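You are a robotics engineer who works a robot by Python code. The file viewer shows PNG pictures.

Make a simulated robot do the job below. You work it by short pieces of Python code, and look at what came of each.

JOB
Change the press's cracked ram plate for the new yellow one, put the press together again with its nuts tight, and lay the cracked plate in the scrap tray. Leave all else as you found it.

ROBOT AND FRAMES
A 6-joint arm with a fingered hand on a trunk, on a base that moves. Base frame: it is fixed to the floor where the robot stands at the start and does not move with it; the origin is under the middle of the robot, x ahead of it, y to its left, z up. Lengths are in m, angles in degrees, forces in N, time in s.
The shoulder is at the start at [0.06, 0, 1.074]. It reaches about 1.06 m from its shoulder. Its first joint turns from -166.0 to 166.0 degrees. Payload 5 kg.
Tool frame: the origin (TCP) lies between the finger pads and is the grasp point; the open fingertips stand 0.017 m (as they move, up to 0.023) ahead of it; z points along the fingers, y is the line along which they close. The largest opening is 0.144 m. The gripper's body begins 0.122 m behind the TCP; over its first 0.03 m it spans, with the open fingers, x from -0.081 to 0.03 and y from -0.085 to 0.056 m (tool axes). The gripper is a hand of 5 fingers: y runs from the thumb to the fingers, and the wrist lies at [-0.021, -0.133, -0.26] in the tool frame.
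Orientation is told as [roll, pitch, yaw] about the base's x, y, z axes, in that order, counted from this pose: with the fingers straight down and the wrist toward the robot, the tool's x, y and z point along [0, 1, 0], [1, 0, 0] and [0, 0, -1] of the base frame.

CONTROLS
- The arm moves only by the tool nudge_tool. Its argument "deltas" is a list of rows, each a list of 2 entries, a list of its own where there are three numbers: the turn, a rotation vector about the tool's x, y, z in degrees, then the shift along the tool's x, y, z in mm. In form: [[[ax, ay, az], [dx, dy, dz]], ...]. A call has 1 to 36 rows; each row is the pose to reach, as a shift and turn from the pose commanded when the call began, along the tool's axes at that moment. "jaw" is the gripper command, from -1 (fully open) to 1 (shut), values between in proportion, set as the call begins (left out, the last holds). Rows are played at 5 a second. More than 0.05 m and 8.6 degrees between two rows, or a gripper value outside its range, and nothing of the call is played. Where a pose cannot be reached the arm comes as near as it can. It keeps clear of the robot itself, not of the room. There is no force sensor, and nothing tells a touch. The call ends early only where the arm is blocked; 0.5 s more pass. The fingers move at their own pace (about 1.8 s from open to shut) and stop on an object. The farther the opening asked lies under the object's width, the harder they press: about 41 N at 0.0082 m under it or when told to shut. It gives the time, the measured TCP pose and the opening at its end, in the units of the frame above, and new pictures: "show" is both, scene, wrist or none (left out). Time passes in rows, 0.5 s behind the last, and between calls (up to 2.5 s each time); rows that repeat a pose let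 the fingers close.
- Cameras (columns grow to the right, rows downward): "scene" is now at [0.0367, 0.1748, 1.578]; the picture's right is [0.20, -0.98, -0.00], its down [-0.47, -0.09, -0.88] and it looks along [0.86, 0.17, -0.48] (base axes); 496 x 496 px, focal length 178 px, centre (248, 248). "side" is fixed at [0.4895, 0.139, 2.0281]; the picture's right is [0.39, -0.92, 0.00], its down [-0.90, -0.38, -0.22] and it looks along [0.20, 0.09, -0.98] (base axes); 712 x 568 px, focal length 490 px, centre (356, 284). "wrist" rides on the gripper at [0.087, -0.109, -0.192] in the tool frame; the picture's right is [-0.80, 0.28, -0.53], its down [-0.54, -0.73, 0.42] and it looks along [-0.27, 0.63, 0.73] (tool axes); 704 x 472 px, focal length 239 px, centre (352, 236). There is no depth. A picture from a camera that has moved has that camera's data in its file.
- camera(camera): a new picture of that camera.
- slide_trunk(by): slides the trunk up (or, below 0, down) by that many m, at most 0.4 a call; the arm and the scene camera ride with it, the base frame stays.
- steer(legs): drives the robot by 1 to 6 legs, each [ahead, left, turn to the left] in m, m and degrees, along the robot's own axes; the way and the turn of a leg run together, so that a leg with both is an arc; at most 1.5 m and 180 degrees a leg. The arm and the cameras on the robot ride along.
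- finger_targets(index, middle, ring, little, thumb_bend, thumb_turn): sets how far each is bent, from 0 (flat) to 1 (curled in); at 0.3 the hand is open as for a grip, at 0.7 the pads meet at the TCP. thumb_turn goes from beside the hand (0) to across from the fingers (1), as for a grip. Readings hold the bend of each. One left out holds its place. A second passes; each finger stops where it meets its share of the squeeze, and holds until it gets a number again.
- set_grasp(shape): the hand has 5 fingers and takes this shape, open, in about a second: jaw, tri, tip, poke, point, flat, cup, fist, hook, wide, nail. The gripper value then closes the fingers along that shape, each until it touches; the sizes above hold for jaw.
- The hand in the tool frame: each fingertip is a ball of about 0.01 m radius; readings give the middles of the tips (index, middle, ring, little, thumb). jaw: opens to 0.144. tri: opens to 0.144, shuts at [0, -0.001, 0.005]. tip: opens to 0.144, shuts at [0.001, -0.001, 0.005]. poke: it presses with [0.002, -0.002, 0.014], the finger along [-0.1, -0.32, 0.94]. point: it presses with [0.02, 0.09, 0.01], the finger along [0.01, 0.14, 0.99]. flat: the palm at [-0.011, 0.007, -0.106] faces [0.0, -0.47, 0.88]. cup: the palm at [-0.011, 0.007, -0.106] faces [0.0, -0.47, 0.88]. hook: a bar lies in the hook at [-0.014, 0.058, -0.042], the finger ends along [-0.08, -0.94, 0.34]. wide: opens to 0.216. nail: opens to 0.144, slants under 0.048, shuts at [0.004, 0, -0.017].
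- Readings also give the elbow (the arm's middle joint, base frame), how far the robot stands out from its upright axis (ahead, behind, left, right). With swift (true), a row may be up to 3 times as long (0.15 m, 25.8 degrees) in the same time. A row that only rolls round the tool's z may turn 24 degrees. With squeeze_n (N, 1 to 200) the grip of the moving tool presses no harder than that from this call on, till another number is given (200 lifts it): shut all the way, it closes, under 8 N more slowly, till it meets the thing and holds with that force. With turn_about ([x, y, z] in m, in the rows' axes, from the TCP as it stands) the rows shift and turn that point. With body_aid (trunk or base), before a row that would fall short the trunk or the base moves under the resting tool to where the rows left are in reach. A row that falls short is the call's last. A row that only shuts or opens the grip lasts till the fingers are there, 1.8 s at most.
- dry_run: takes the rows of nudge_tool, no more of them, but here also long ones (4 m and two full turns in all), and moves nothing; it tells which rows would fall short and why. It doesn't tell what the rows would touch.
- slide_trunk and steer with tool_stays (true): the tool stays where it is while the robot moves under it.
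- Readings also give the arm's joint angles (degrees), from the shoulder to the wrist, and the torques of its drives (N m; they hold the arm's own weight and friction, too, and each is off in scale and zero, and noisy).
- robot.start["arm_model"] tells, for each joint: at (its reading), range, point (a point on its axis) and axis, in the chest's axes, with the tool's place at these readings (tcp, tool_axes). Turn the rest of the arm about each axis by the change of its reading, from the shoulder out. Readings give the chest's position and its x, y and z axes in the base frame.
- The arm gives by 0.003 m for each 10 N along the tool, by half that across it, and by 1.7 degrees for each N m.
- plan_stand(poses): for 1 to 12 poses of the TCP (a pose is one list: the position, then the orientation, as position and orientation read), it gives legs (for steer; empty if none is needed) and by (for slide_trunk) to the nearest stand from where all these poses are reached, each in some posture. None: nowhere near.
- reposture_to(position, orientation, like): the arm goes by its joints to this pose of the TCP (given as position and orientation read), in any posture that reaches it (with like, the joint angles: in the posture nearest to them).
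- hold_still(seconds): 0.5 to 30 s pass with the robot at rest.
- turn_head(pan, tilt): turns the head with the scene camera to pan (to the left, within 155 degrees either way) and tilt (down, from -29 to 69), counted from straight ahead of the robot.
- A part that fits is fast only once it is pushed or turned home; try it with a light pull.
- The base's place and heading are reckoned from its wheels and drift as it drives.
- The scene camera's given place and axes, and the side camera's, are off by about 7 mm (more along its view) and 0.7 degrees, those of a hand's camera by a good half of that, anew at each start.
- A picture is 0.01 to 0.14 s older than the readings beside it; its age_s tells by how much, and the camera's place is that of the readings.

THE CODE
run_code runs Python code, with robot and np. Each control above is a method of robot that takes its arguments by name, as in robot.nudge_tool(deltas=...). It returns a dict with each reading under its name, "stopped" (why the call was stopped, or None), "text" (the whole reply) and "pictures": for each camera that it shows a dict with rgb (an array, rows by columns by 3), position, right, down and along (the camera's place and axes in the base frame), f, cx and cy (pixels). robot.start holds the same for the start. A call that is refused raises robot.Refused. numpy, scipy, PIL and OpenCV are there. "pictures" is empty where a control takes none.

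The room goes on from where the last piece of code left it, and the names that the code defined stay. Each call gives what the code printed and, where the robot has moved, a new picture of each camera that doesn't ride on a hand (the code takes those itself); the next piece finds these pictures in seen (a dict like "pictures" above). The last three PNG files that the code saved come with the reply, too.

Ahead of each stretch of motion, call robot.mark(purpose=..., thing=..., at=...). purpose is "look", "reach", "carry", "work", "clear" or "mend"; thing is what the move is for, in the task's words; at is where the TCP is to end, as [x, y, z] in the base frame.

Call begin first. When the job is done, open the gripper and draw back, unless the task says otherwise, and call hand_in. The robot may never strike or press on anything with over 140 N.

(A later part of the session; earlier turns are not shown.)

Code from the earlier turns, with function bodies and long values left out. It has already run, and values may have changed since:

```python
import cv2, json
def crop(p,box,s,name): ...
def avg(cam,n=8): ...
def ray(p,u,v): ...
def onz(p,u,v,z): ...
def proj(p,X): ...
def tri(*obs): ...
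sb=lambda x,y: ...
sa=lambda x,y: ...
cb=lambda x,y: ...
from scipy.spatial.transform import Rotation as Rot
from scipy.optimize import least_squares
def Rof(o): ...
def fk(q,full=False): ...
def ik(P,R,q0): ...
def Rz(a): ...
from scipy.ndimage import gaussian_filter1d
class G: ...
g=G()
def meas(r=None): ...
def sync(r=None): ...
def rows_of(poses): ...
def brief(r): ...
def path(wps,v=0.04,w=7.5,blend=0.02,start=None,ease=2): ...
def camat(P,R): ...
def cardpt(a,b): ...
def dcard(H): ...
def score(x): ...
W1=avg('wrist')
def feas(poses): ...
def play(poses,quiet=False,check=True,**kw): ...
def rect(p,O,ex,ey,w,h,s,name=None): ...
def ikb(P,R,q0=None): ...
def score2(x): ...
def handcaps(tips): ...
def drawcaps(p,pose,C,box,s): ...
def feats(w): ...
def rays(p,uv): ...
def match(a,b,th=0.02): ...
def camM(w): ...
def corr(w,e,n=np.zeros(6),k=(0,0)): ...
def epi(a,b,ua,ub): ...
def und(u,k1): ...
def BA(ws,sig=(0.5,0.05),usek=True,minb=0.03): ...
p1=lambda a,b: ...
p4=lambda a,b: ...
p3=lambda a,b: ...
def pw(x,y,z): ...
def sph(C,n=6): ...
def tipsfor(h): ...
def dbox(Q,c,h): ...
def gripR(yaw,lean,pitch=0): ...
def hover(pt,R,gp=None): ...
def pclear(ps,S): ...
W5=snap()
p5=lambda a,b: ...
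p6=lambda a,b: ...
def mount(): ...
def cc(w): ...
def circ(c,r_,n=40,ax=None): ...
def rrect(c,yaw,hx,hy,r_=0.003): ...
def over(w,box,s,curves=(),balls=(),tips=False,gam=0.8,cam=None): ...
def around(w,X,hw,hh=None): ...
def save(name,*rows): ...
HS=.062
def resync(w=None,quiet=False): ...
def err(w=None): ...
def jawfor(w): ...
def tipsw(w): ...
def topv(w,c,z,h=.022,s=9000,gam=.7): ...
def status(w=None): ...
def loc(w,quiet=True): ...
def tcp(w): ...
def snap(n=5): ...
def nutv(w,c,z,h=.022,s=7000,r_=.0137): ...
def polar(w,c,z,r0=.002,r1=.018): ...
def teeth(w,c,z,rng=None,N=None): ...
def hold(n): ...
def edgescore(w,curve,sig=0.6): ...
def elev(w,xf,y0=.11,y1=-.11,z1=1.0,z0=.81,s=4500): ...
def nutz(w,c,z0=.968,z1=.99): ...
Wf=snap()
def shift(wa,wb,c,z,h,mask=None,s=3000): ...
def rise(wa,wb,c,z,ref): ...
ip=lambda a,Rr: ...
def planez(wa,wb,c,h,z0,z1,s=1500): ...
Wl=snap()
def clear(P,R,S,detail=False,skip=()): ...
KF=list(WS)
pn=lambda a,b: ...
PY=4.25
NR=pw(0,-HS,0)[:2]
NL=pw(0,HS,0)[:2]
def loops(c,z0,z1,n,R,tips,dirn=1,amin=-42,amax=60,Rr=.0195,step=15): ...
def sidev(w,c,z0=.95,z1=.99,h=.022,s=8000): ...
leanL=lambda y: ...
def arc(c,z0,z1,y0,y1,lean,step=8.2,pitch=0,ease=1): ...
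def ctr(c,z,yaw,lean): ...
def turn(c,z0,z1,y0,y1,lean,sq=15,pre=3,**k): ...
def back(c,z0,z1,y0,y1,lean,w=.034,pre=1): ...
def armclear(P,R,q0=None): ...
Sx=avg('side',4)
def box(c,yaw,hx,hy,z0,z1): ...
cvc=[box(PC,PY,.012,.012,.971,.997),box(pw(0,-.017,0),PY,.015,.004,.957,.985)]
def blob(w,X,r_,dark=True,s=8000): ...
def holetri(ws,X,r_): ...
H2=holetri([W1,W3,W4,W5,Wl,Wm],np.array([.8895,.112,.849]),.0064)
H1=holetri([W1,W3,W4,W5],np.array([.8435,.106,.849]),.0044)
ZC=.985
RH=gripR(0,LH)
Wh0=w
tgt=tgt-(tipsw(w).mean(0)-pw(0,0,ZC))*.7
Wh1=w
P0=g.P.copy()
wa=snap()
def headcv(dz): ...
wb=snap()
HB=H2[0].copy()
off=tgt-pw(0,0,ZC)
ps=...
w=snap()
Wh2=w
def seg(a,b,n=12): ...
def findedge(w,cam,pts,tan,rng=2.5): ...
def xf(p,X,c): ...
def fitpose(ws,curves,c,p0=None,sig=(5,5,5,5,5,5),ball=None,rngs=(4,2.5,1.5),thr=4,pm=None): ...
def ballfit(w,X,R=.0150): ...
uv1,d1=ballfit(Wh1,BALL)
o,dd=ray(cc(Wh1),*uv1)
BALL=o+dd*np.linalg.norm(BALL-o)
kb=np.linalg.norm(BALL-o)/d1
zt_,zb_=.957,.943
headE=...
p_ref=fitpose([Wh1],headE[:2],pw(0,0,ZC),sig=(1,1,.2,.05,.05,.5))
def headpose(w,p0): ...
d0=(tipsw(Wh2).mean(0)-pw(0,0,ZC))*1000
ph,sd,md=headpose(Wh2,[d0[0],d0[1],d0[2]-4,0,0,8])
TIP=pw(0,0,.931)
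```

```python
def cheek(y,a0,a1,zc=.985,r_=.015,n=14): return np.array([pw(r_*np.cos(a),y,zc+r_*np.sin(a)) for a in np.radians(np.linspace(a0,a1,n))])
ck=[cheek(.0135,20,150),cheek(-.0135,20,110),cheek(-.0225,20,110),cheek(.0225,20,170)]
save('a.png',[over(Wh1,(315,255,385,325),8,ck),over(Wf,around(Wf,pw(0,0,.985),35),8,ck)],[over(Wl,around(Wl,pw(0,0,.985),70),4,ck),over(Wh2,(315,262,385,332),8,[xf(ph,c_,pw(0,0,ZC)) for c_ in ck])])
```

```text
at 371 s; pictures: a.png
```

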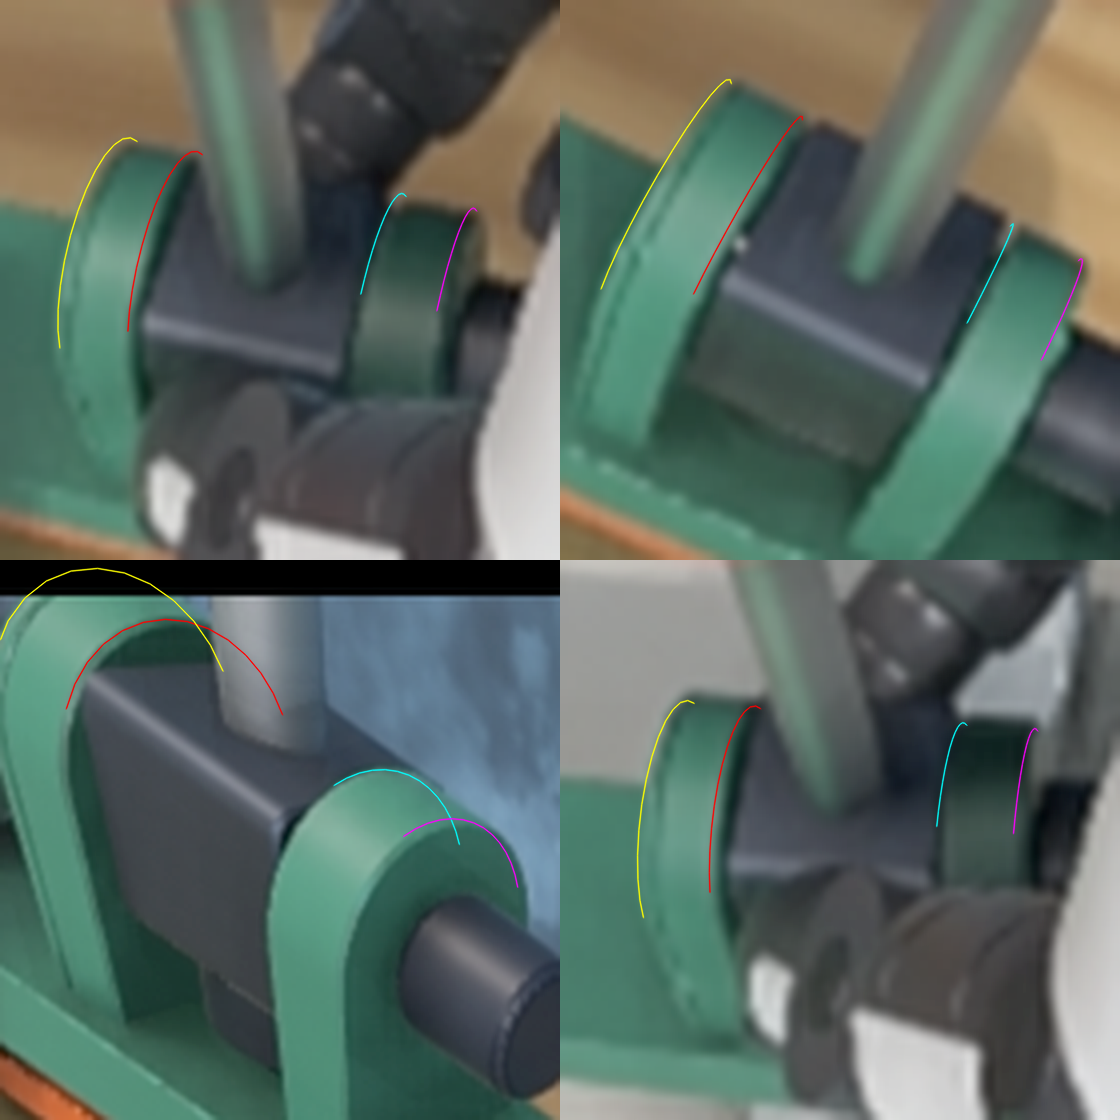

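```python
CH=pw(0,0,ZC)
a_=np.radians(32)
headE=[seg(pw(.019,.03,zt_),pw(.019,.072,zt_)),seg(pw(-.014,.078,zt_),pw(.014,.078,zt_)),seg(pw(-.019,.02,zb_),pw(-.019,.072,zb_)),circ(pw(0,HS,zt_),.0047,20)[:-1],
  cheek(.0130,45,140),cheek(-.0133,45,100,n=8),seg(pw(.015*np.cos(a_),.0145,.985+.015*np.sin(a_)),pw(.015*np.cos(a_),.021,.985+.015*np.sin(a_)),8),seg(pw(.015*np.cos(a_),-.0145,.985+.015*np.sin(a_)),pw(.015*np.cos(a_),-.021,.985+.015*np.sin(a_)),8)]
def resid(w,p):
    out=[]
    for c_ in headE:
        T=np.gradient(c_,axis=0);T/=np.linalg.norm(T,axis=1)[:,None];Y=xf(p,c_,CH)
        e,nr,gm=findedge(w,cc(w),Y,(xf(p,c_+T*1e-3,CH)-Y)*1e3,2);out.append(round(float(np.median(((e-proj(cc(w),Y))*nr).sum(1))),2))
    return out
print('Wh0',resid(Wh0,np.zeros(6)));print('Wh1',resid(Wh1,np.zeros(6)));print('Wh2',resid(Wh2,ph))
uv0,dd0=ballfit(Wh0,pw(-.001,0,1.0777));print(uv0,proj(cc(Wh0),pw(-.001,0,1.0777)),dd0,np.linalg.norm(pw(-.001,0,1.0777)-cc(Wh0)['position']))
kb=np.linalg.norm(pw(-.001,0,1.0777)-cc(Wh0)['position'])/dd0
def headpose(w,p0,lev=-3.):
    p=np.r_[p0,lev];X=np.concatenate(headE);T=np.concatenate([np.gradient(c_,axis=0) for c_ in headE]);T/=np.linalg.norm(T,axis=1)[:,None];cam=cc(w)
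    Bf=lambda q:xf(q,pw(.0927*np.sin(np.radians(q[6])),0,ZC+.0927*np.cos(np.radians(q[6])))[None],CH)[0]
    uv,d=ballfit(w,Bf(p));pm=p.copy()
    for rng in(4,2.5,1.5,1.5):
        Y=xf(p,X,CH);e,nr,gm=findedge(w,cam,Y,(xf(p,X+T*1e-3,CH)-Y)*1e3,rng);ok=gm>3
        def f(q):
            r=((proj(cam,xf(q,X,CH))-e)*nr).sum(1)[ok]/.4;r=np.sign(r)*np.sqrt(2*np.log1p(r*r/2))*.6
            return np.r_[r,(proj(cam,Bf(q))-uv)/.2,(np.linalg.norm(Bf(q)-cam['position'])-d*kb)/.001,(q-pm)/5]
        s=least_squares(f,p);p=s.x
    return p
for n,w_,p0 in(('Wh1',Wh1,np.zeros(6)),('wb',wb,[0,0,8,0,0,0]),('Wh2',Wh2,ph)):
    p=headpose(w_,p0);print(n,p.round(2),'tip',xf(p,TIP[None],CH)[0],'cam-tips',((xf(p,CH[None],CH)[0]-tipsw(w_).mean(0))*1000).round(1),resid(w_,p))
```

```text
Wh0 [0.31, 0.81, -1.37, -0.37, -0.5, -0.44, -0.31, 0.0]
Wh1 [0.19, 0.69, -0.69, -0.63, -0.37, -0.44, -0.5, 0.5]
Wh2 [0.69, 0.12, -0.31, -0.5, -0.25, 0.25, 1.0, -1.25]
[307.75   255.0858] [306.6434 254.0016] 0.20861200057967114 0.2146449504363199
Wh1 [ 1.03  0.41 -2.76  0.91  0.23  0.55 -2.86] tip [0.8908 0.4004 0.9282] cam-tips [ 2.4  0.1 -3.1] [0.62, 0.69, -0.56, -0.81, 0.38, 0.12, 0.0, 0.0]
wb [-1.08 -1.07  9.7   1.01 -0.42 -0.14 -1.74] tip [0.8893 0.399  0.9407] cam-tips [ 1.4  0.6 -3.9] [1.25, 0.19, -0.25, -1.31, 0.19, -0.44, -0.06, -0.13]
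Wh2 [   2.15 -291.06  -76.75   -1.97    1.76    7.65   -5.8 ] tip [0.8906 0.1061 0.8543] cam-tips [ 1.2  0.3 -7.9] [0.94, 0.25, -0.38, -0.38, 0.37, 0.44, 0.0, 0.0]
at 371 s; pictures: none, as the robot has not moved
```

```python
bias=np.array([.0008,.0013,-.0028])
def moveobj(pt,to,rv=(0,0,0)):
    """commanded pose so that point pt (riding with the tool) goes to 'to' with world rotation rv (deg)"""
    Q=Rot.from_rotvec(np.radians(rv)).as_matrix();return (np.array(to)+Q@(g.P-np.array(pt)),Q@g.R)
tip=xf(p,TIP[None],CH)[0]-bias;hole=np.array([.8916,.1100,.8465])
play(path([moveobj(tip,hole,(2.7,0,0))],v=.008),quiet=True);w=snap();status();Wh3=w
p0=p[:6].copy();p0[:3]+=(tipsw(Wh3).mean(0)-tipsw(Wh2).mean(0))*1000;p0[3]+=2.7
p=headpose(Wh3,p0,p[6]);tip=xf(p,TIP[None],CH)[0]-bias;print(p.round(2),tip,'cam-tips',((xf(p,CH[None],CH)[0]-tipsw(w).mean(0))*1000).round(1),blob(w,H1[0],.0044)[0]-H1[0])
save('a.png',over(w,(265,205,385,385),5,[xf(p,c_,CH) for c_ in headE]+[circ(HB,.0064),circ(H1[0],.0044)],tips=True))
```

```text
err [0.36 0.77 2.69] [-0.38  0.01  0.28] tips [0.0016, 0.0167, 0.0045] [-0.0046, -0.021, 0.0034] mid [0.8926 0.109  0.9041] dz 3.5 gap 38.2 ang 8.3 tq [0.94, -51.98, -0.49, -26.07, 4.2, 3.38, 0.16]
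[   4.32 -288.89  -89.53    0.09    2.85    7.62   -6.98] [0.8908 0.1088 0.8443] cam-tips [ 1.7  1.2 -8.6] [ 0.0004 -0.0006  0.    ]
at 374 s; pictures: scene, side, a.png
```

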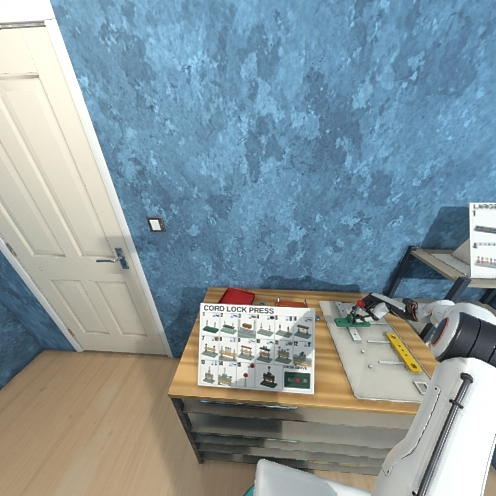

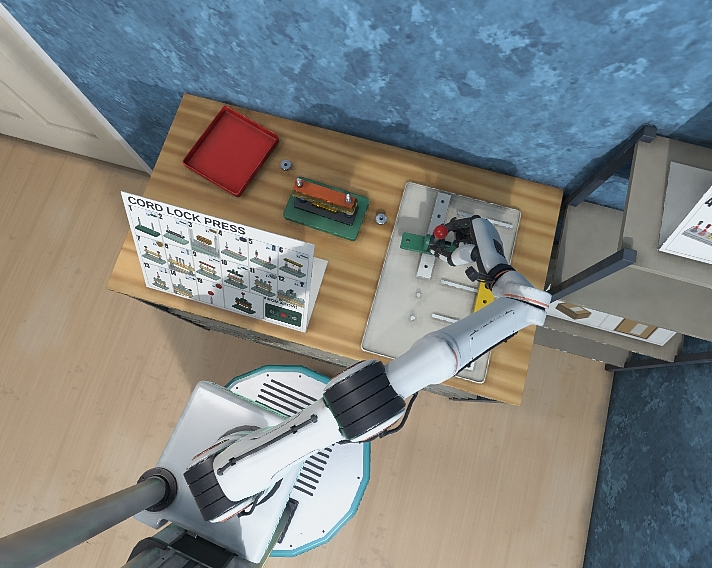

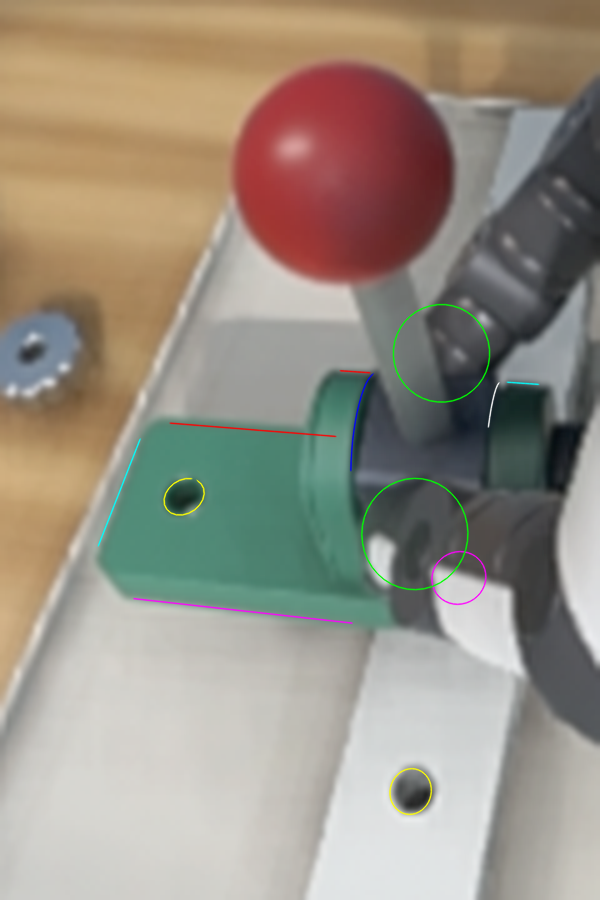

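```python
def hp_(w,wprev,p):
    p0=p[:6].copy();p0[:3]+=(tipsw(w).mean(0)-tipsw(wprev).mean(0))*1000
    p=headpose(w,p0,p[6]);print(p.round(2),'tip',xf(p,TIP[None],CH)[0]-bias,'cam-tips',((xf(p,CH[None],CH)[0]-tipsw(w).mean(0))*1000).round(1));return p
P0=g.P+[.0008,.0010,0]
play([(P0-[0,0,d],g.R) for d in(.001,.003,.005,.007,.009)],quiet=True);w=snap();status();p=hp_(w,Wh3,p);Wh4=w
save('a.png',over(w,(265,205,385,385),4,[xf(p,c_,CH) for c_ in headE]+[circ(HB,.0064),circ(H1[0],.0044)],tips=True))
```

```text
err [-1.39  1.85  1.65] [-0.44  0.09  0.23] tips [0.0016, 0.0167, 0.0045] [-0.0038, -0.0215, 0.0031] mid [0.8914 0.1112 0.8944] dz 2.6 gap 38.6 ang 7.6 tq [0.7, -51.41, -0.4, -25.88, 4.2, 3.38, 0.25]
[   3.22 -286.58  -99.98   -0.15    2.82    6.21   -6.11] tip [0.8898 0.1109 0.8339] cam-tips [ 1.8  1.3 -9.4]
at 377 s; pictures: scene, side, a.png
```

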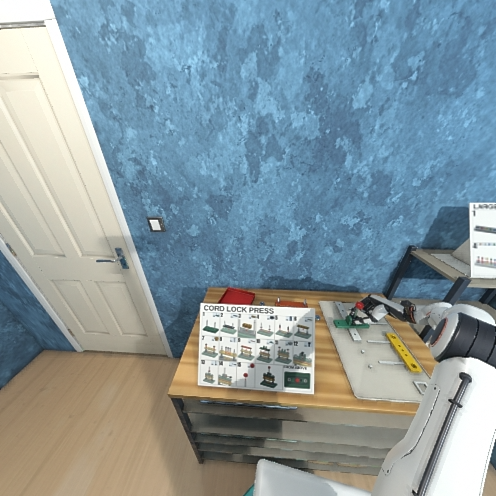

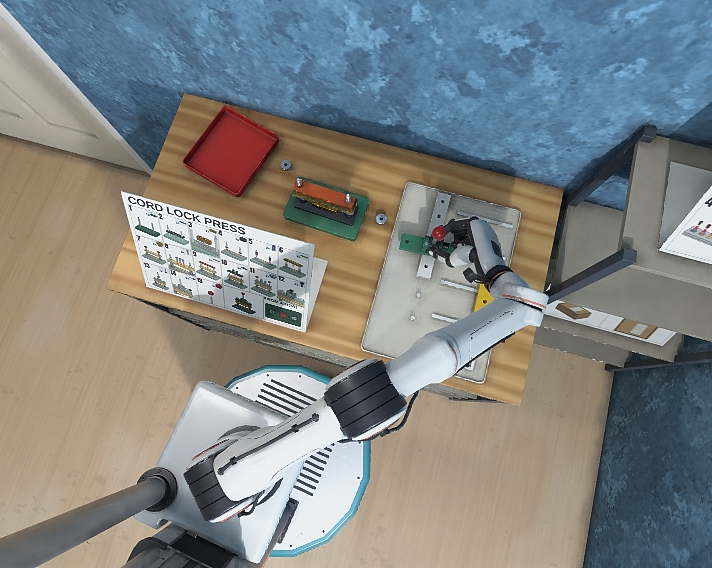

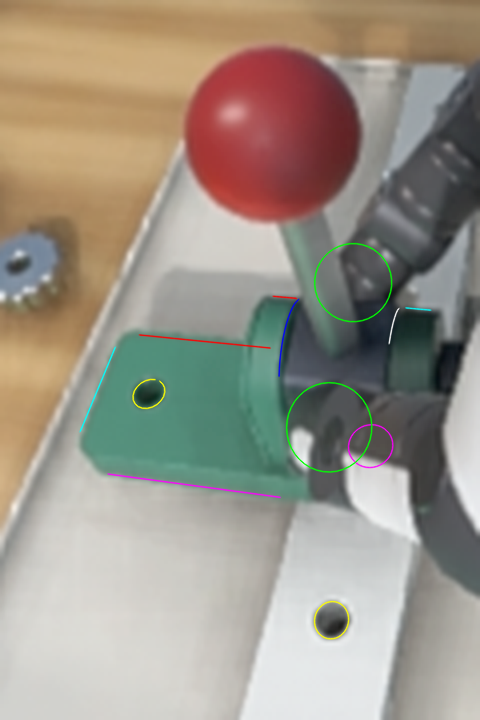

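```python
P0=g.P.copy()
play([(P0-[0,0,d],g.R) for d in(.002,.004,.006,.0075)],quiet=True);w=snap();status();p=hp_(w,Wh4,p);Wh5=w
save('a.png',over(w,(265,205,385,385),4,[xf(p,c_,CH) for c_ in headE]+[circ(HB,.0064),circ(H1[0],.0044)],tips=True))
```

```text
err [-0.03  1.36  3.67] [-0.4   0.01  0.23] tips [0.0016, 0.0167, 0.0045] [-0.0029, -0.021, 0.004] mid [0.893  0.1114 0.8889] dz 2.8 gap 38.0 ang 5.8 tq [0.07, -47.94, 0.0, -24.32, 3.79, 2.9, 0.14]
[   4.51 -287.04 -105.29   -0.22    2.79    5.85   -5.93] tip [0.8911 0.1104 0.8286] cam-tips [ 1.5  0.7 -9.2]
at 378 s; pictures: scene, side, a.png
```

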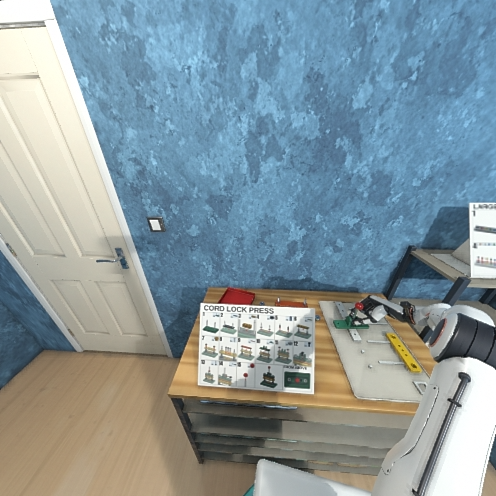

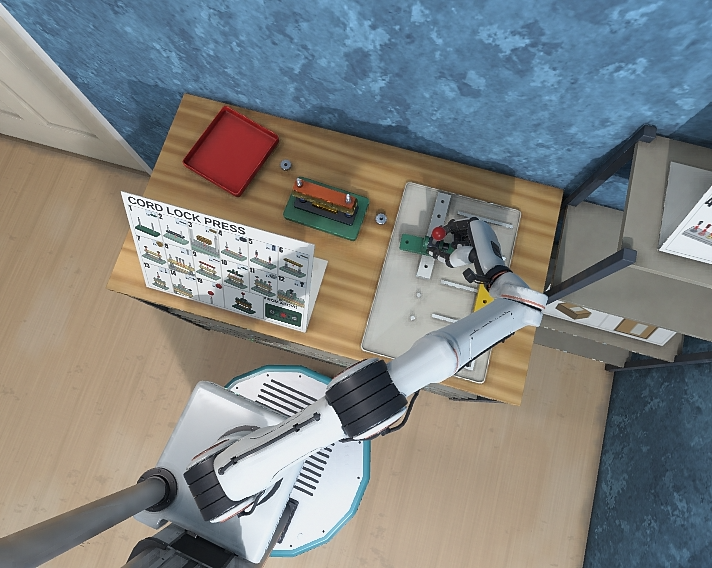

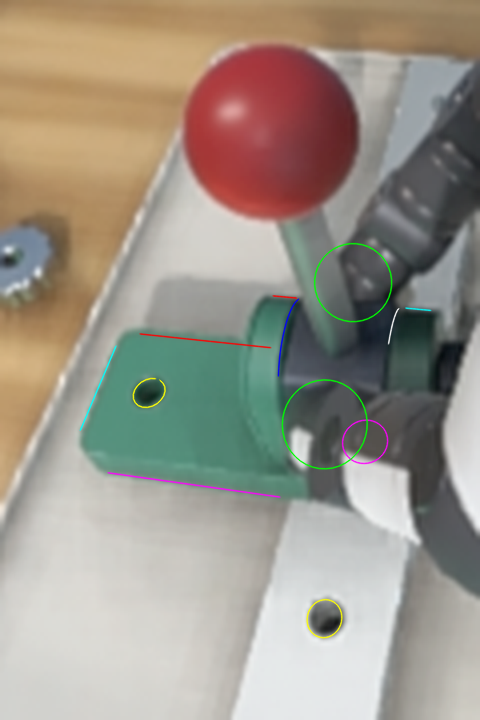

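```python
play([(g.P-[0,0,.002],g.R)],quiet=True);print(g.r['joint torques'])
robot.mark(purpose='clear',thing='press head',at=(g.P-g.R[:,2]*.1).round(3).tolist())
p0=(g.P+[0,0,.001],g.R)
ps=[p0]*3+path([(g.P-g.R[:,2]*.075,g.R)],start=p0,v=.025)
play(ps,jaw=jawfor(.046),quiet=True);w=snap();status();Wh6=w
p0_=p[:6].copy();p0_[4]=0
p=headpose(w,p0_,p[6]);print(p.round(2),xf(p,TIP[None],CH)[0]-bias);pHead=p
save('a.png',over(w,(200,200,420,420),4,[xf(p,c_,CH) for c_ in headE]+[circ(HB,.0064),circ(H1[0],.0044)],tips=True))
Sx=avg('side',6);crop(Sx,(275,160,375,245),8,'b.png')
```

```text
[0.88, -45.14, -0.28, -21.83, 2.66, 1.85, -0.05]
err [-0.62  0.74  2.22] [-0.43  0.08  0.21] tips [0.0002, 0.0332, 0.0056] [-0.0005, -0.0335, 0.0046] mid [0.8979 0.0612 0.9403] dz -0.2 gap 66.7 ang 1.2 tq [0.34, -45.39, -0.33, -22.14, 2.67, 1.31, -0.21]
Traceback (most recent call last):
  File "code77", line 8, in <module>
    p=headpose(w,p0_,p[6]);print(p.round(2),xf(p,TIP[None],CH)[0]-bias);pHead=p
  File "code73", line 18, in headpose
    uv,d=ballfit(w,Bf(p));pm=p.copy()
         ~~~~~~~^^^^^^^^^
  File "code71", line 33, in ballfit
    cs=max(cv2.findContours(big.astype(np.uint8),cv2.RETR_EXTERNAL,cv2.CHAIN_APPROX_NONE)[0],key=cv2.contourArea)[:,0].astype(float)
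       ~~~^^^^^^^^^^^^^^^^^^^^^^^^^^^^^^^^^^^^^^^^^^^^^^^^^^^^^^^^^^^^^^^^^^^^^^^^^^^^^^^^^^^^^^^^^^^^^^^^^^^^^^^
ValueError: max() iterable argument is empty
at 382 s; pictures: scene, side
```

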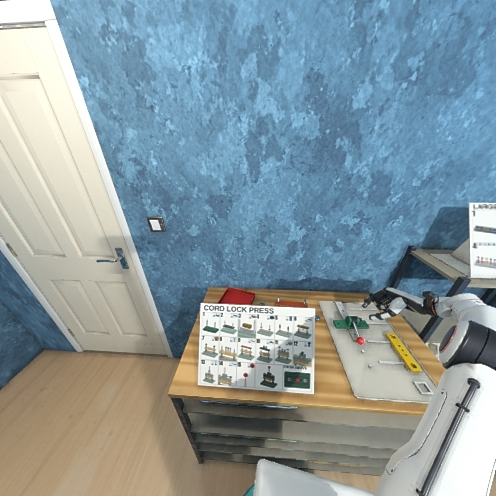

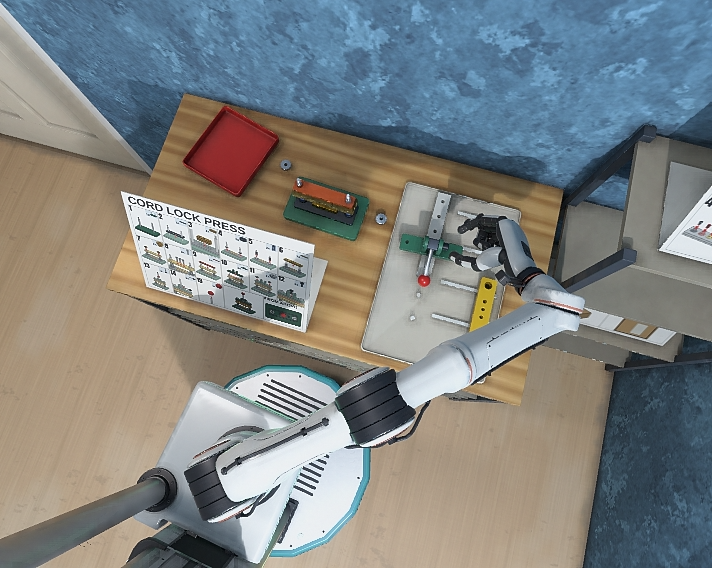

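```python
save('a.png',over(Wh6,(230,250,450,470),4.5,[xf(p0_,c_,CH) for c_ in headE]))
Sx=avg('side',6);save('b.png',[over(Sx,(275,160,375,245),6),over(Sx,(390,210,480,295),6)])
Cx=avg('scene',6);save('c.png',over(Cx,(320,295,385,355),12))
```

```text
at 382 s; pictures: a.png, b.png, c.png
```

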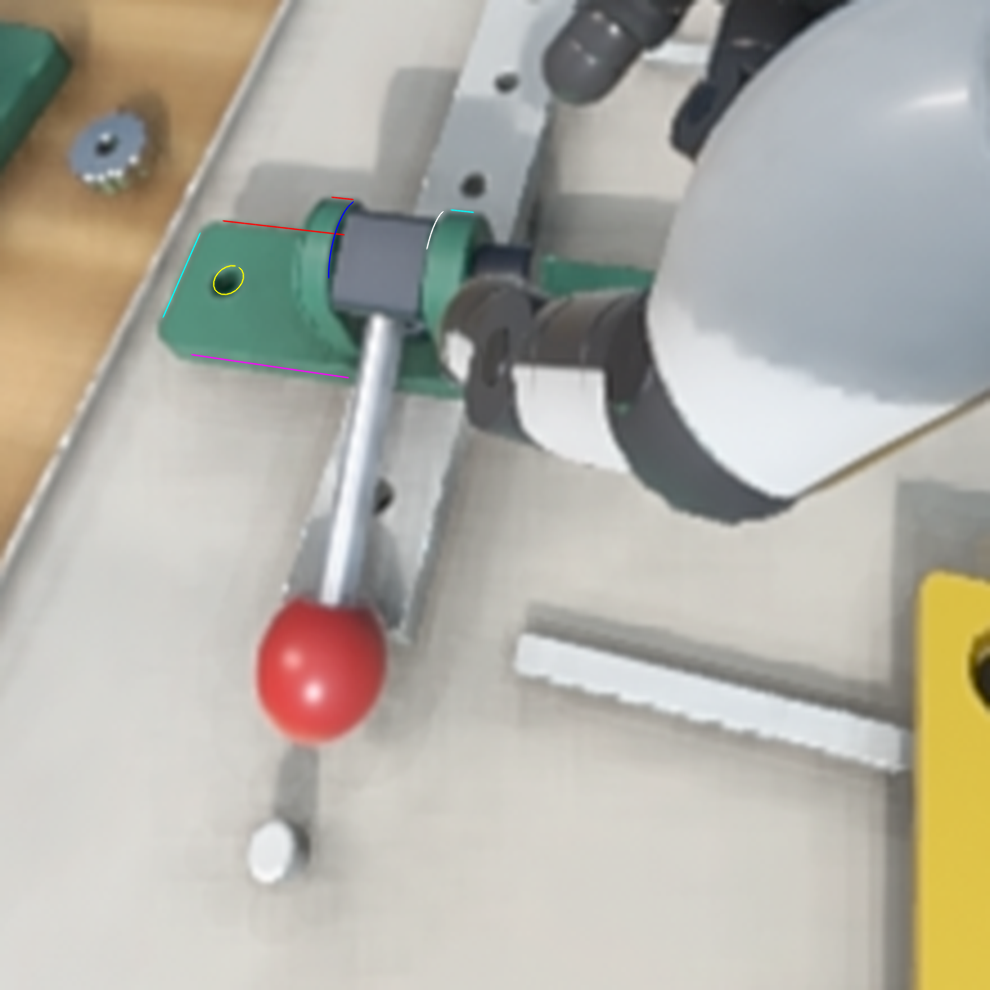

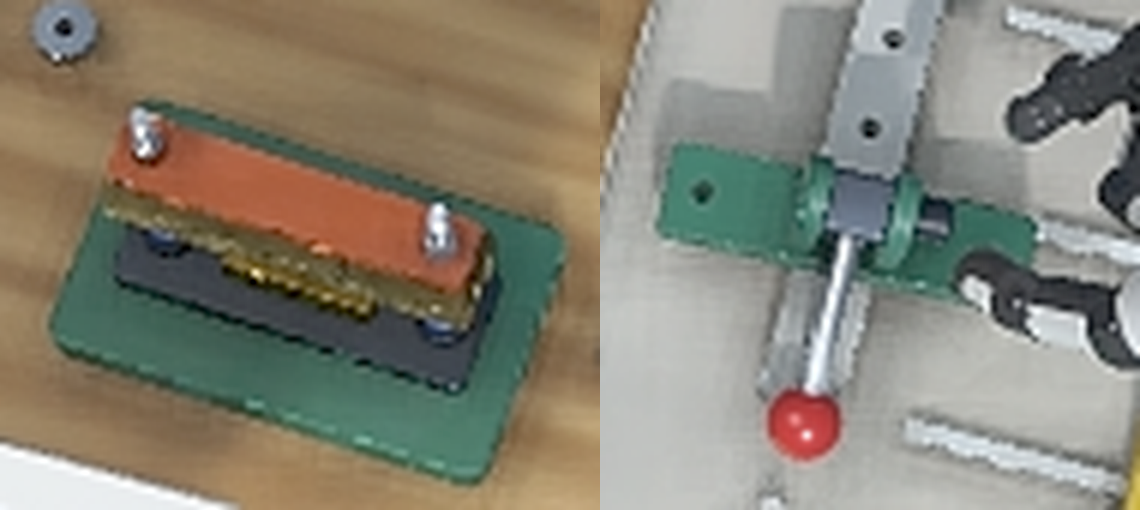

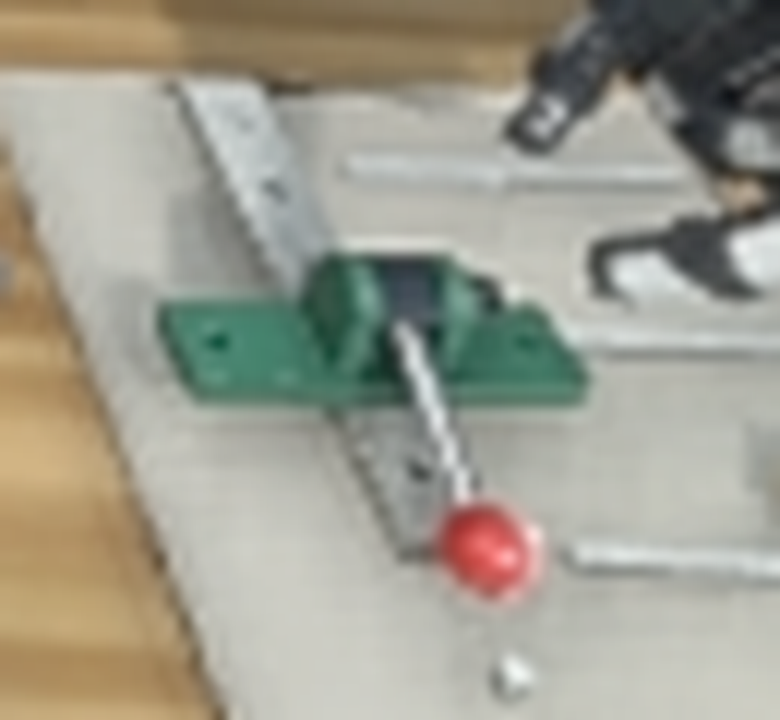

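```python
uv,d=ballfit(Wh6,np.array([.80,.095,.885]));o,dd=ray(cc(Wh6),*uv);print('ball',o+dd*d*kb)
robot.mark(purpose='reach',thing='orange plate',at=pw(0,0,.934).round(4).tolist())
r=robot.set_grasp(shape='tri');g.r=r;print(r['fingertips'],r['bend'],r['width'])
GP=np.array([-.003,0,.005])
ps=path([(np.array([.897,.15,1.02]),gripR(0,25)),hover(pw(0,0,1.0),gripR(0,0))],v=.042,blend=.04)
play(ps,jaw=jawfor(.05));w=snap();status();Wo0=w;print(g.r['fingertips'])
cvo=[rrect(pw(0,0,.932),PY,.014,.074),rrect(pw(0,0,.916),PY,.019,.08),circ([*NL,.966],.004),circ([*NR,.966],.004),circ([*NL,.943],.006),circ([*NR,.943],.006)]
save('a.png',over(w,around(w,pw(0,0,.94),110,90),4.5,cvo,tips=True))
```

```text
ball [0.8063 0.1039 0.8275]
[[0.012, 0.0809, 0.0044], [-0.013, 0.0737, 0.0058], [-0.0357, -0.011, -0.0795], [-0.0509, -0.0118, -0.088], [-0.0001, -0.0831, 0.002]] [0.32, 0.34, 0.95, 0.96, 0.34, 0.98] 0.1307
t 386.1 pos [0.8881 0.4034 1.0044] ori [-0.5, -0.2, 4.2] w 0.048 err mm [-1.7  1.3 -0.6] deg [-0.5 -0.2 -0.1] stop None
err [-1.33  1.92 -1.23] [-0.44 -0.16 -0.09] tips [0.0124, 0.0347, 0.0052] [0.0008, -0.0357, 0.0042] mid [0.8875 0.4105 0.999 ] dz -0.9 gap 71.4 ang 9.3 tq [0.95, -32.07, -0.6, -25.01, 0.17, -2.13, -0.04]
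[[0.0124, 0.0347, 0.0052], [-0.0118, 0.0346, 0.0061], [-0.0357, -0.011, -0.0795], [-0.0509, -0.0118, -0.088], [0.0008, -0.0357, 0.0042]]
at 386 s; pictures: scene, side, a.png
```

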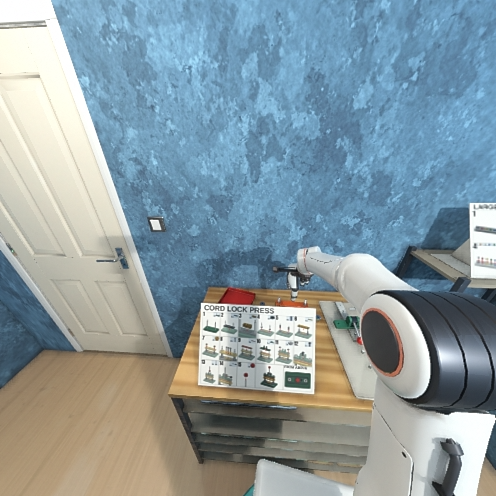

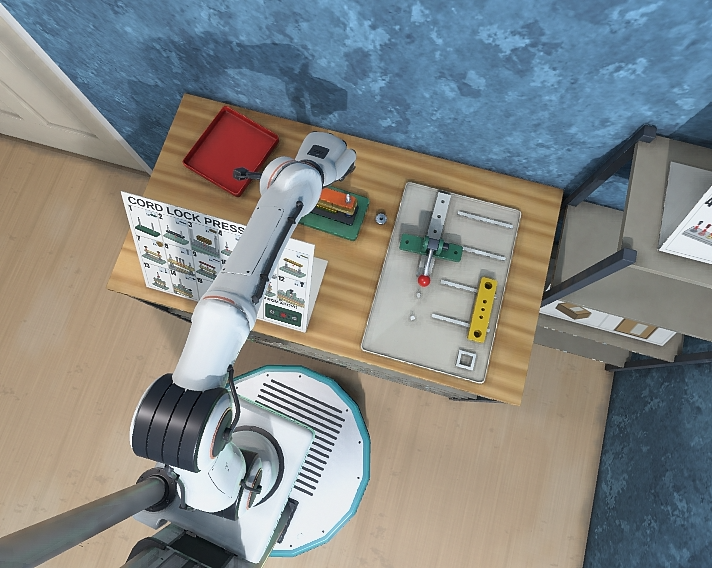

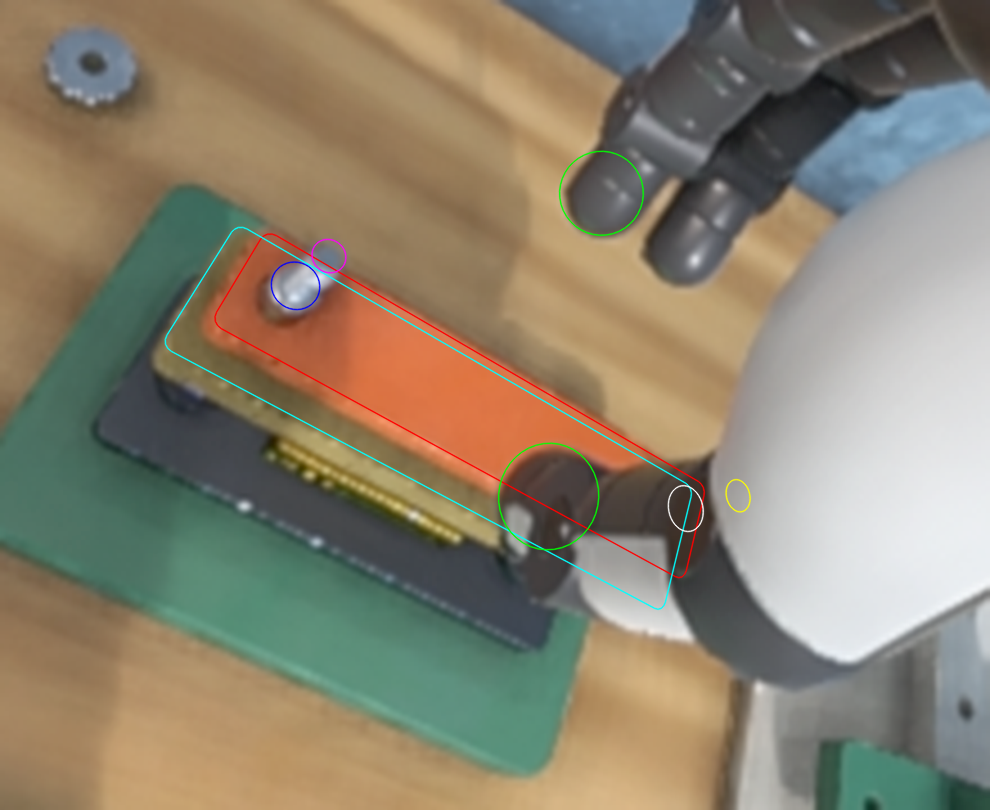

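```python
def tipsw(w):
    P,R=tcp(w);t=np.array(w['r']['fingertips'])
    f=t[0] if w['r']['shape'] in('tip','nail') else (t[0]+t[1])/2
    return P+np.array([f,t[4]])@R.T
GP=np.array([.0005,-.0005,.005]);R_=gripR(0,.4)
tgt=pw(0,0,.9285);cmd=tgt+np.array([.001,-.0015,.0008])
play(path([hover(cmd,R_)],v=.022),quiet=True);w=snap();status();e_=tipsw(w).mean(0)-tgt;print(e_*1000)
cmd=cmd-e_*.8
play([hover(cmd,R_)]*5,jaw=1,squeeze_n=25,quiet=True);w=snap();status();Wo1=w;print(g.r['fingertips'])
cvo=[rrect(pw(0,0,.933),PY,.016,.076),circ([*NL,.933],.0065),circ([*NL,.966],.004)]
robot.mark(purpose='carry',thing='orange plate',at=[.97,-.02,.845])
P0=g.P.copy();play([(P0+[0,0,d],g.R) for d in(.002,.005,.009)],quiet=True);w=snap();status();Wo2=w
save('a.png',[over(Wo1,(255,200,415,350),3.6,cvo,tips=True),over(Wo2,(255,200,415,350),3.6,[c_+[0,0,.008] for c_ in cvo[:2]],tips=True)])
```

```text
err [ 0.45  0.73 -2.11] [-0.41  0.05 -0.04] tips [0.0124, 0.0347, 0.0052] [0.0008, -0.0357, 0.0042] mid [0.8914 0.3983 0.9273] dz -1.5 gap 70.4 ang -0.5 tq [0.69, -34.13, -0.73, -23.61, 0.02, -2.14, 0.09]
[ 1.4144 -0.7555 -1.2354]
err [ 0.22  0.45 -1.69] [-0.42 -0.07 -0.01] tips [0.0119, 0.0211, 0.0064] [0.0003, -0.0221, 0.0044] mid [0.8902 0.3979 0.9287] dz -0.9 gap 43.4 ang -1.3 tq [1.04, -33.86, -0.23, -23.18, 0.15, -2.15, -0.06]
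[[0.0119, 0.0211, 0.0064], [-0.0133, 0.0215, 0.0042], [-0.0363, -0.0101, -0.0832], [-0.051, -0.0109, -0.0929], [0.0003, -0.0221, 0.0044]]
err [ 0.41  0.21 -1.77] [-0.42 -0.05  0.02] tips [0.0119, 0.0211, 0.0064] [0.0003, -0.0221, 0.0044] mid [0.8904 0.3977 0.9377] dz -0.9 gap 43.4 ang -1.3 tq [1.42, -34.67, -0.09, -25.44, 0.08, -2.23, -0.02]
at 390 s; pictures: scene, side, a.png
```

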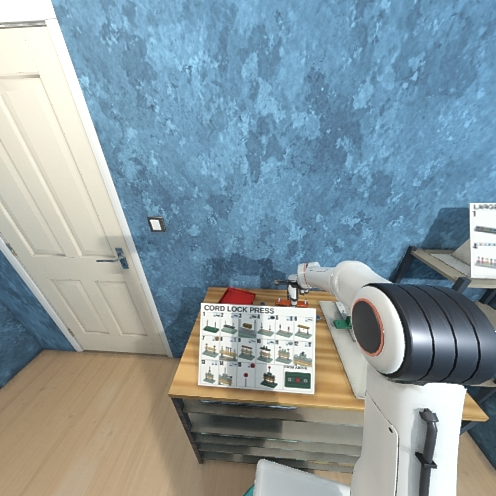

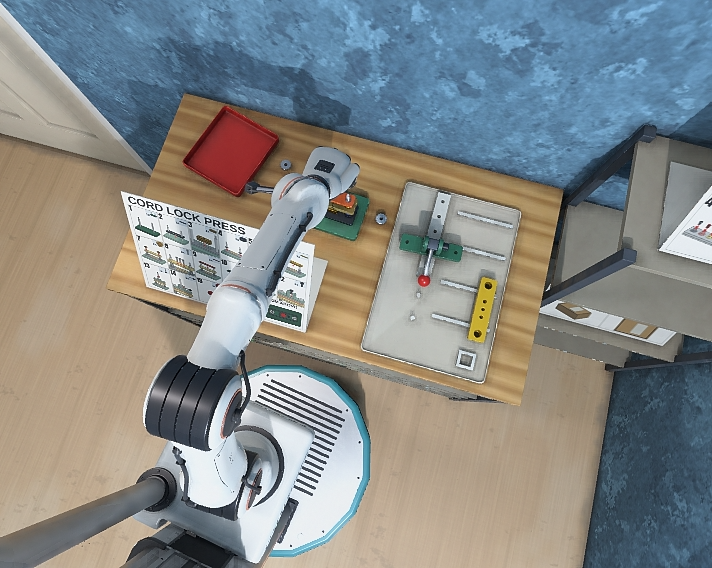

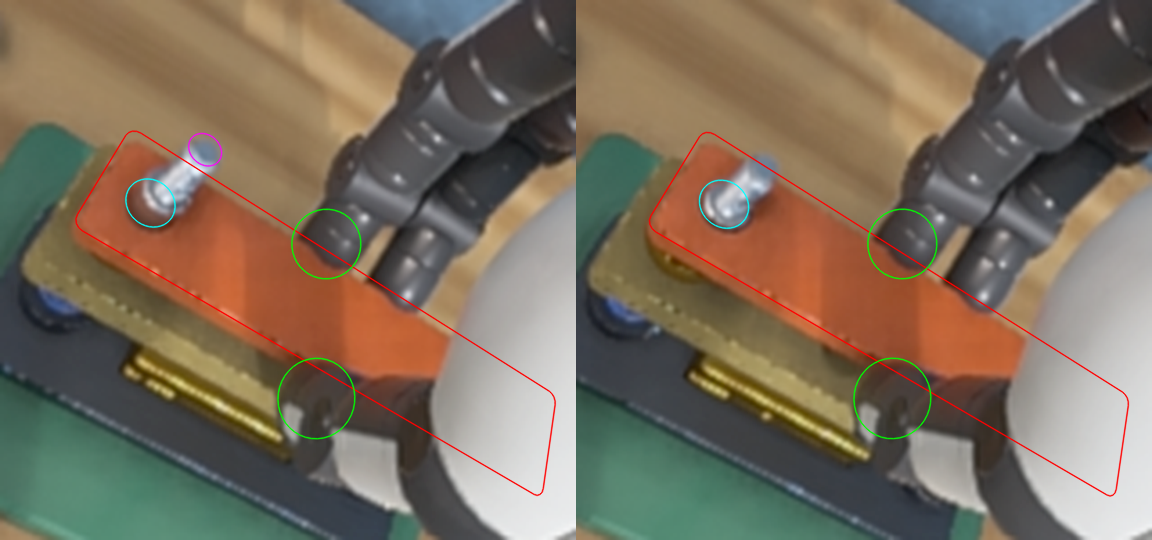

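```python
ps=path([(P0+[0,0,.062],g.R),hover([.925,.27,1.0],gripR(-32,.4))],v=.03,blend=.012)
play(ps,quiet=True);w=snap(8);status();Wo3=w
save('a.png',over(w,around(w,pw(0,0,.92),95,60),6))
save('b.png',[topv(w_,(.86,.0),.8335,.2,1400) for w_ in (W1,Wh6)],[topv(w_,(.86,.0),.8335,.2,1400) for w_ in (W5,Wo0)])
```

```text
err [-0.68 -0.1   0.72] [-0.26  0.05  0.17] tips [0.0119, 0.0211, 0.0064] [0.0003, -0.0221, 0.0044] mid [0.9244 0.2693 1.0005] dz -1.5 gap 43.9 ang -32.6 tq [0.08, -36.23, -0.1, -25.98, -0.92, -1.96, 0.03]
at 393 s; pictures: scene, side, a.png, b.png
```

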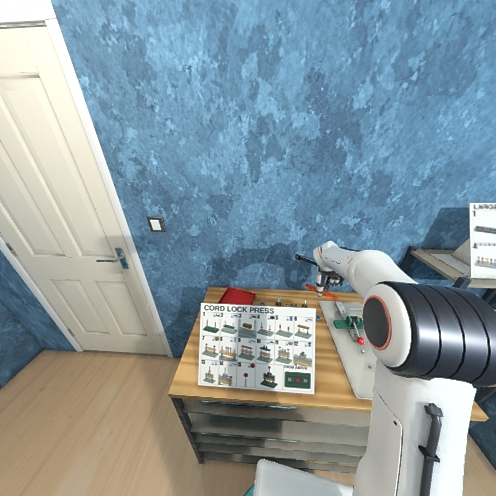

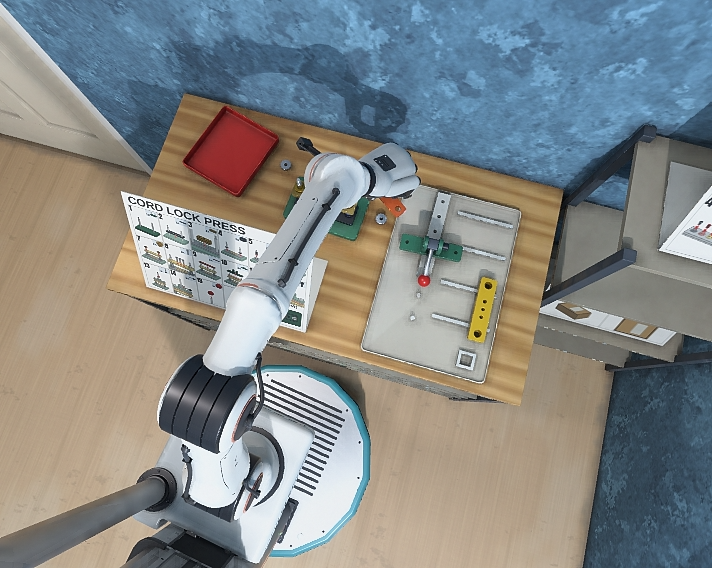

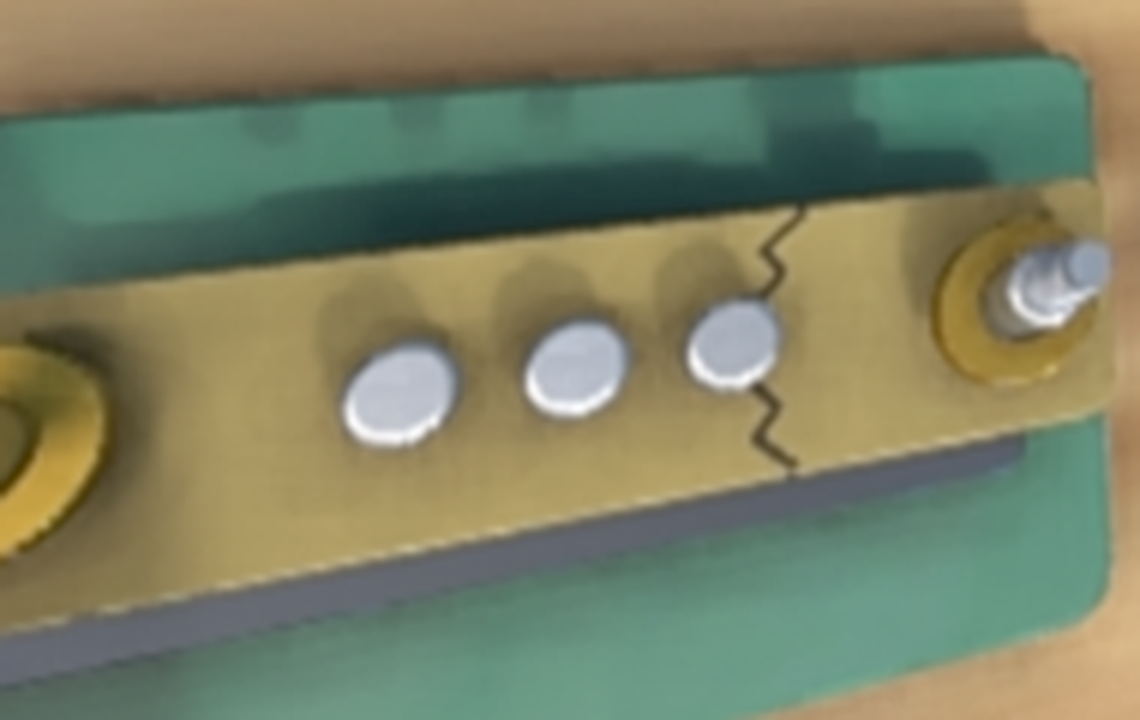

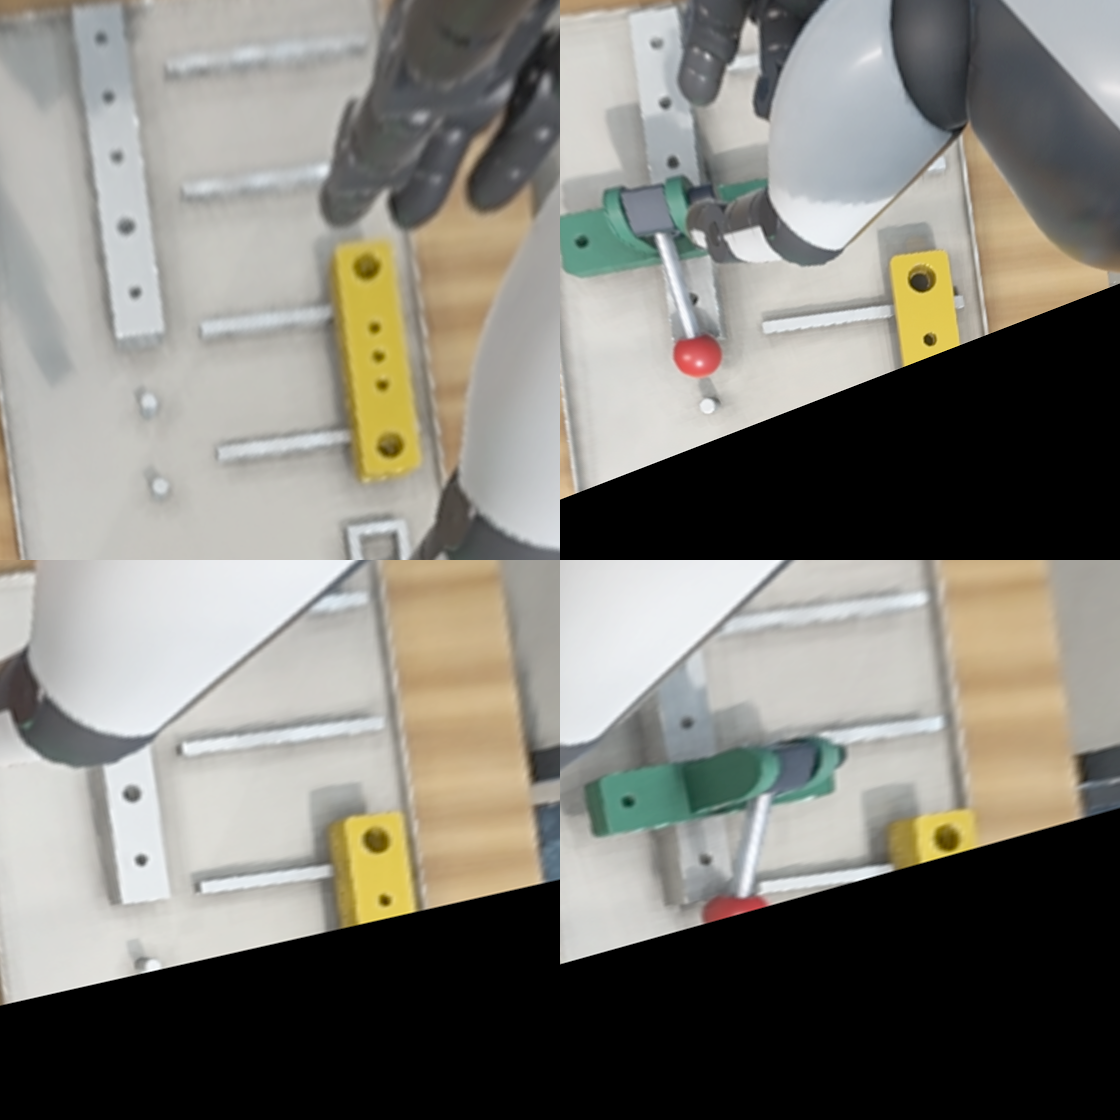

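```python
KF.append(Wo3)
YR=-86.5;RT=gripR(YR,.4);OP=np.array([.984,-.040])
ps=path([hover([.975,.03,.96],gripR(-72,.4)),hover([*OP,.90],RT),hover([*OP,.850],RT)],v=.04,blend=.02)
q=g.r['joint angles']
for P,R in ps[::3]:
    a,q,e=armclear(P,R,q);print(a,q.round()[[0,1,3,4,5,6]],end=' ')
play(ps,quiet=True);w=snap();status();Wo4=w
save('a.png',over(w,(150,150,450,450),3.2))
```

```text
0.14 [ -0.  20.  94. -41.  43.  38.] 0.158 [  6.  27.  85. -48.  50.  48.] 0.185 [ 13.  40.  68. -53.  62.  53.] 0.167 [ 17.  57.  50. -58.  72.  60.] err [-0.45 -1.99  2.58] [-0.36 -0.16  0.03] tips [0.0119, 0.0211, 0.0064] [0.0003, -0.0221, 0.0044] mid [ 0.9831 -0.0424  0.8524] dz -1.3 gap 43.9 ang -87.2 tq [0.06, -50.54, -0.37, -25.85, -2.03, -1.18, 0.0]
at 395 s; pictures: scene, side, a.png
```

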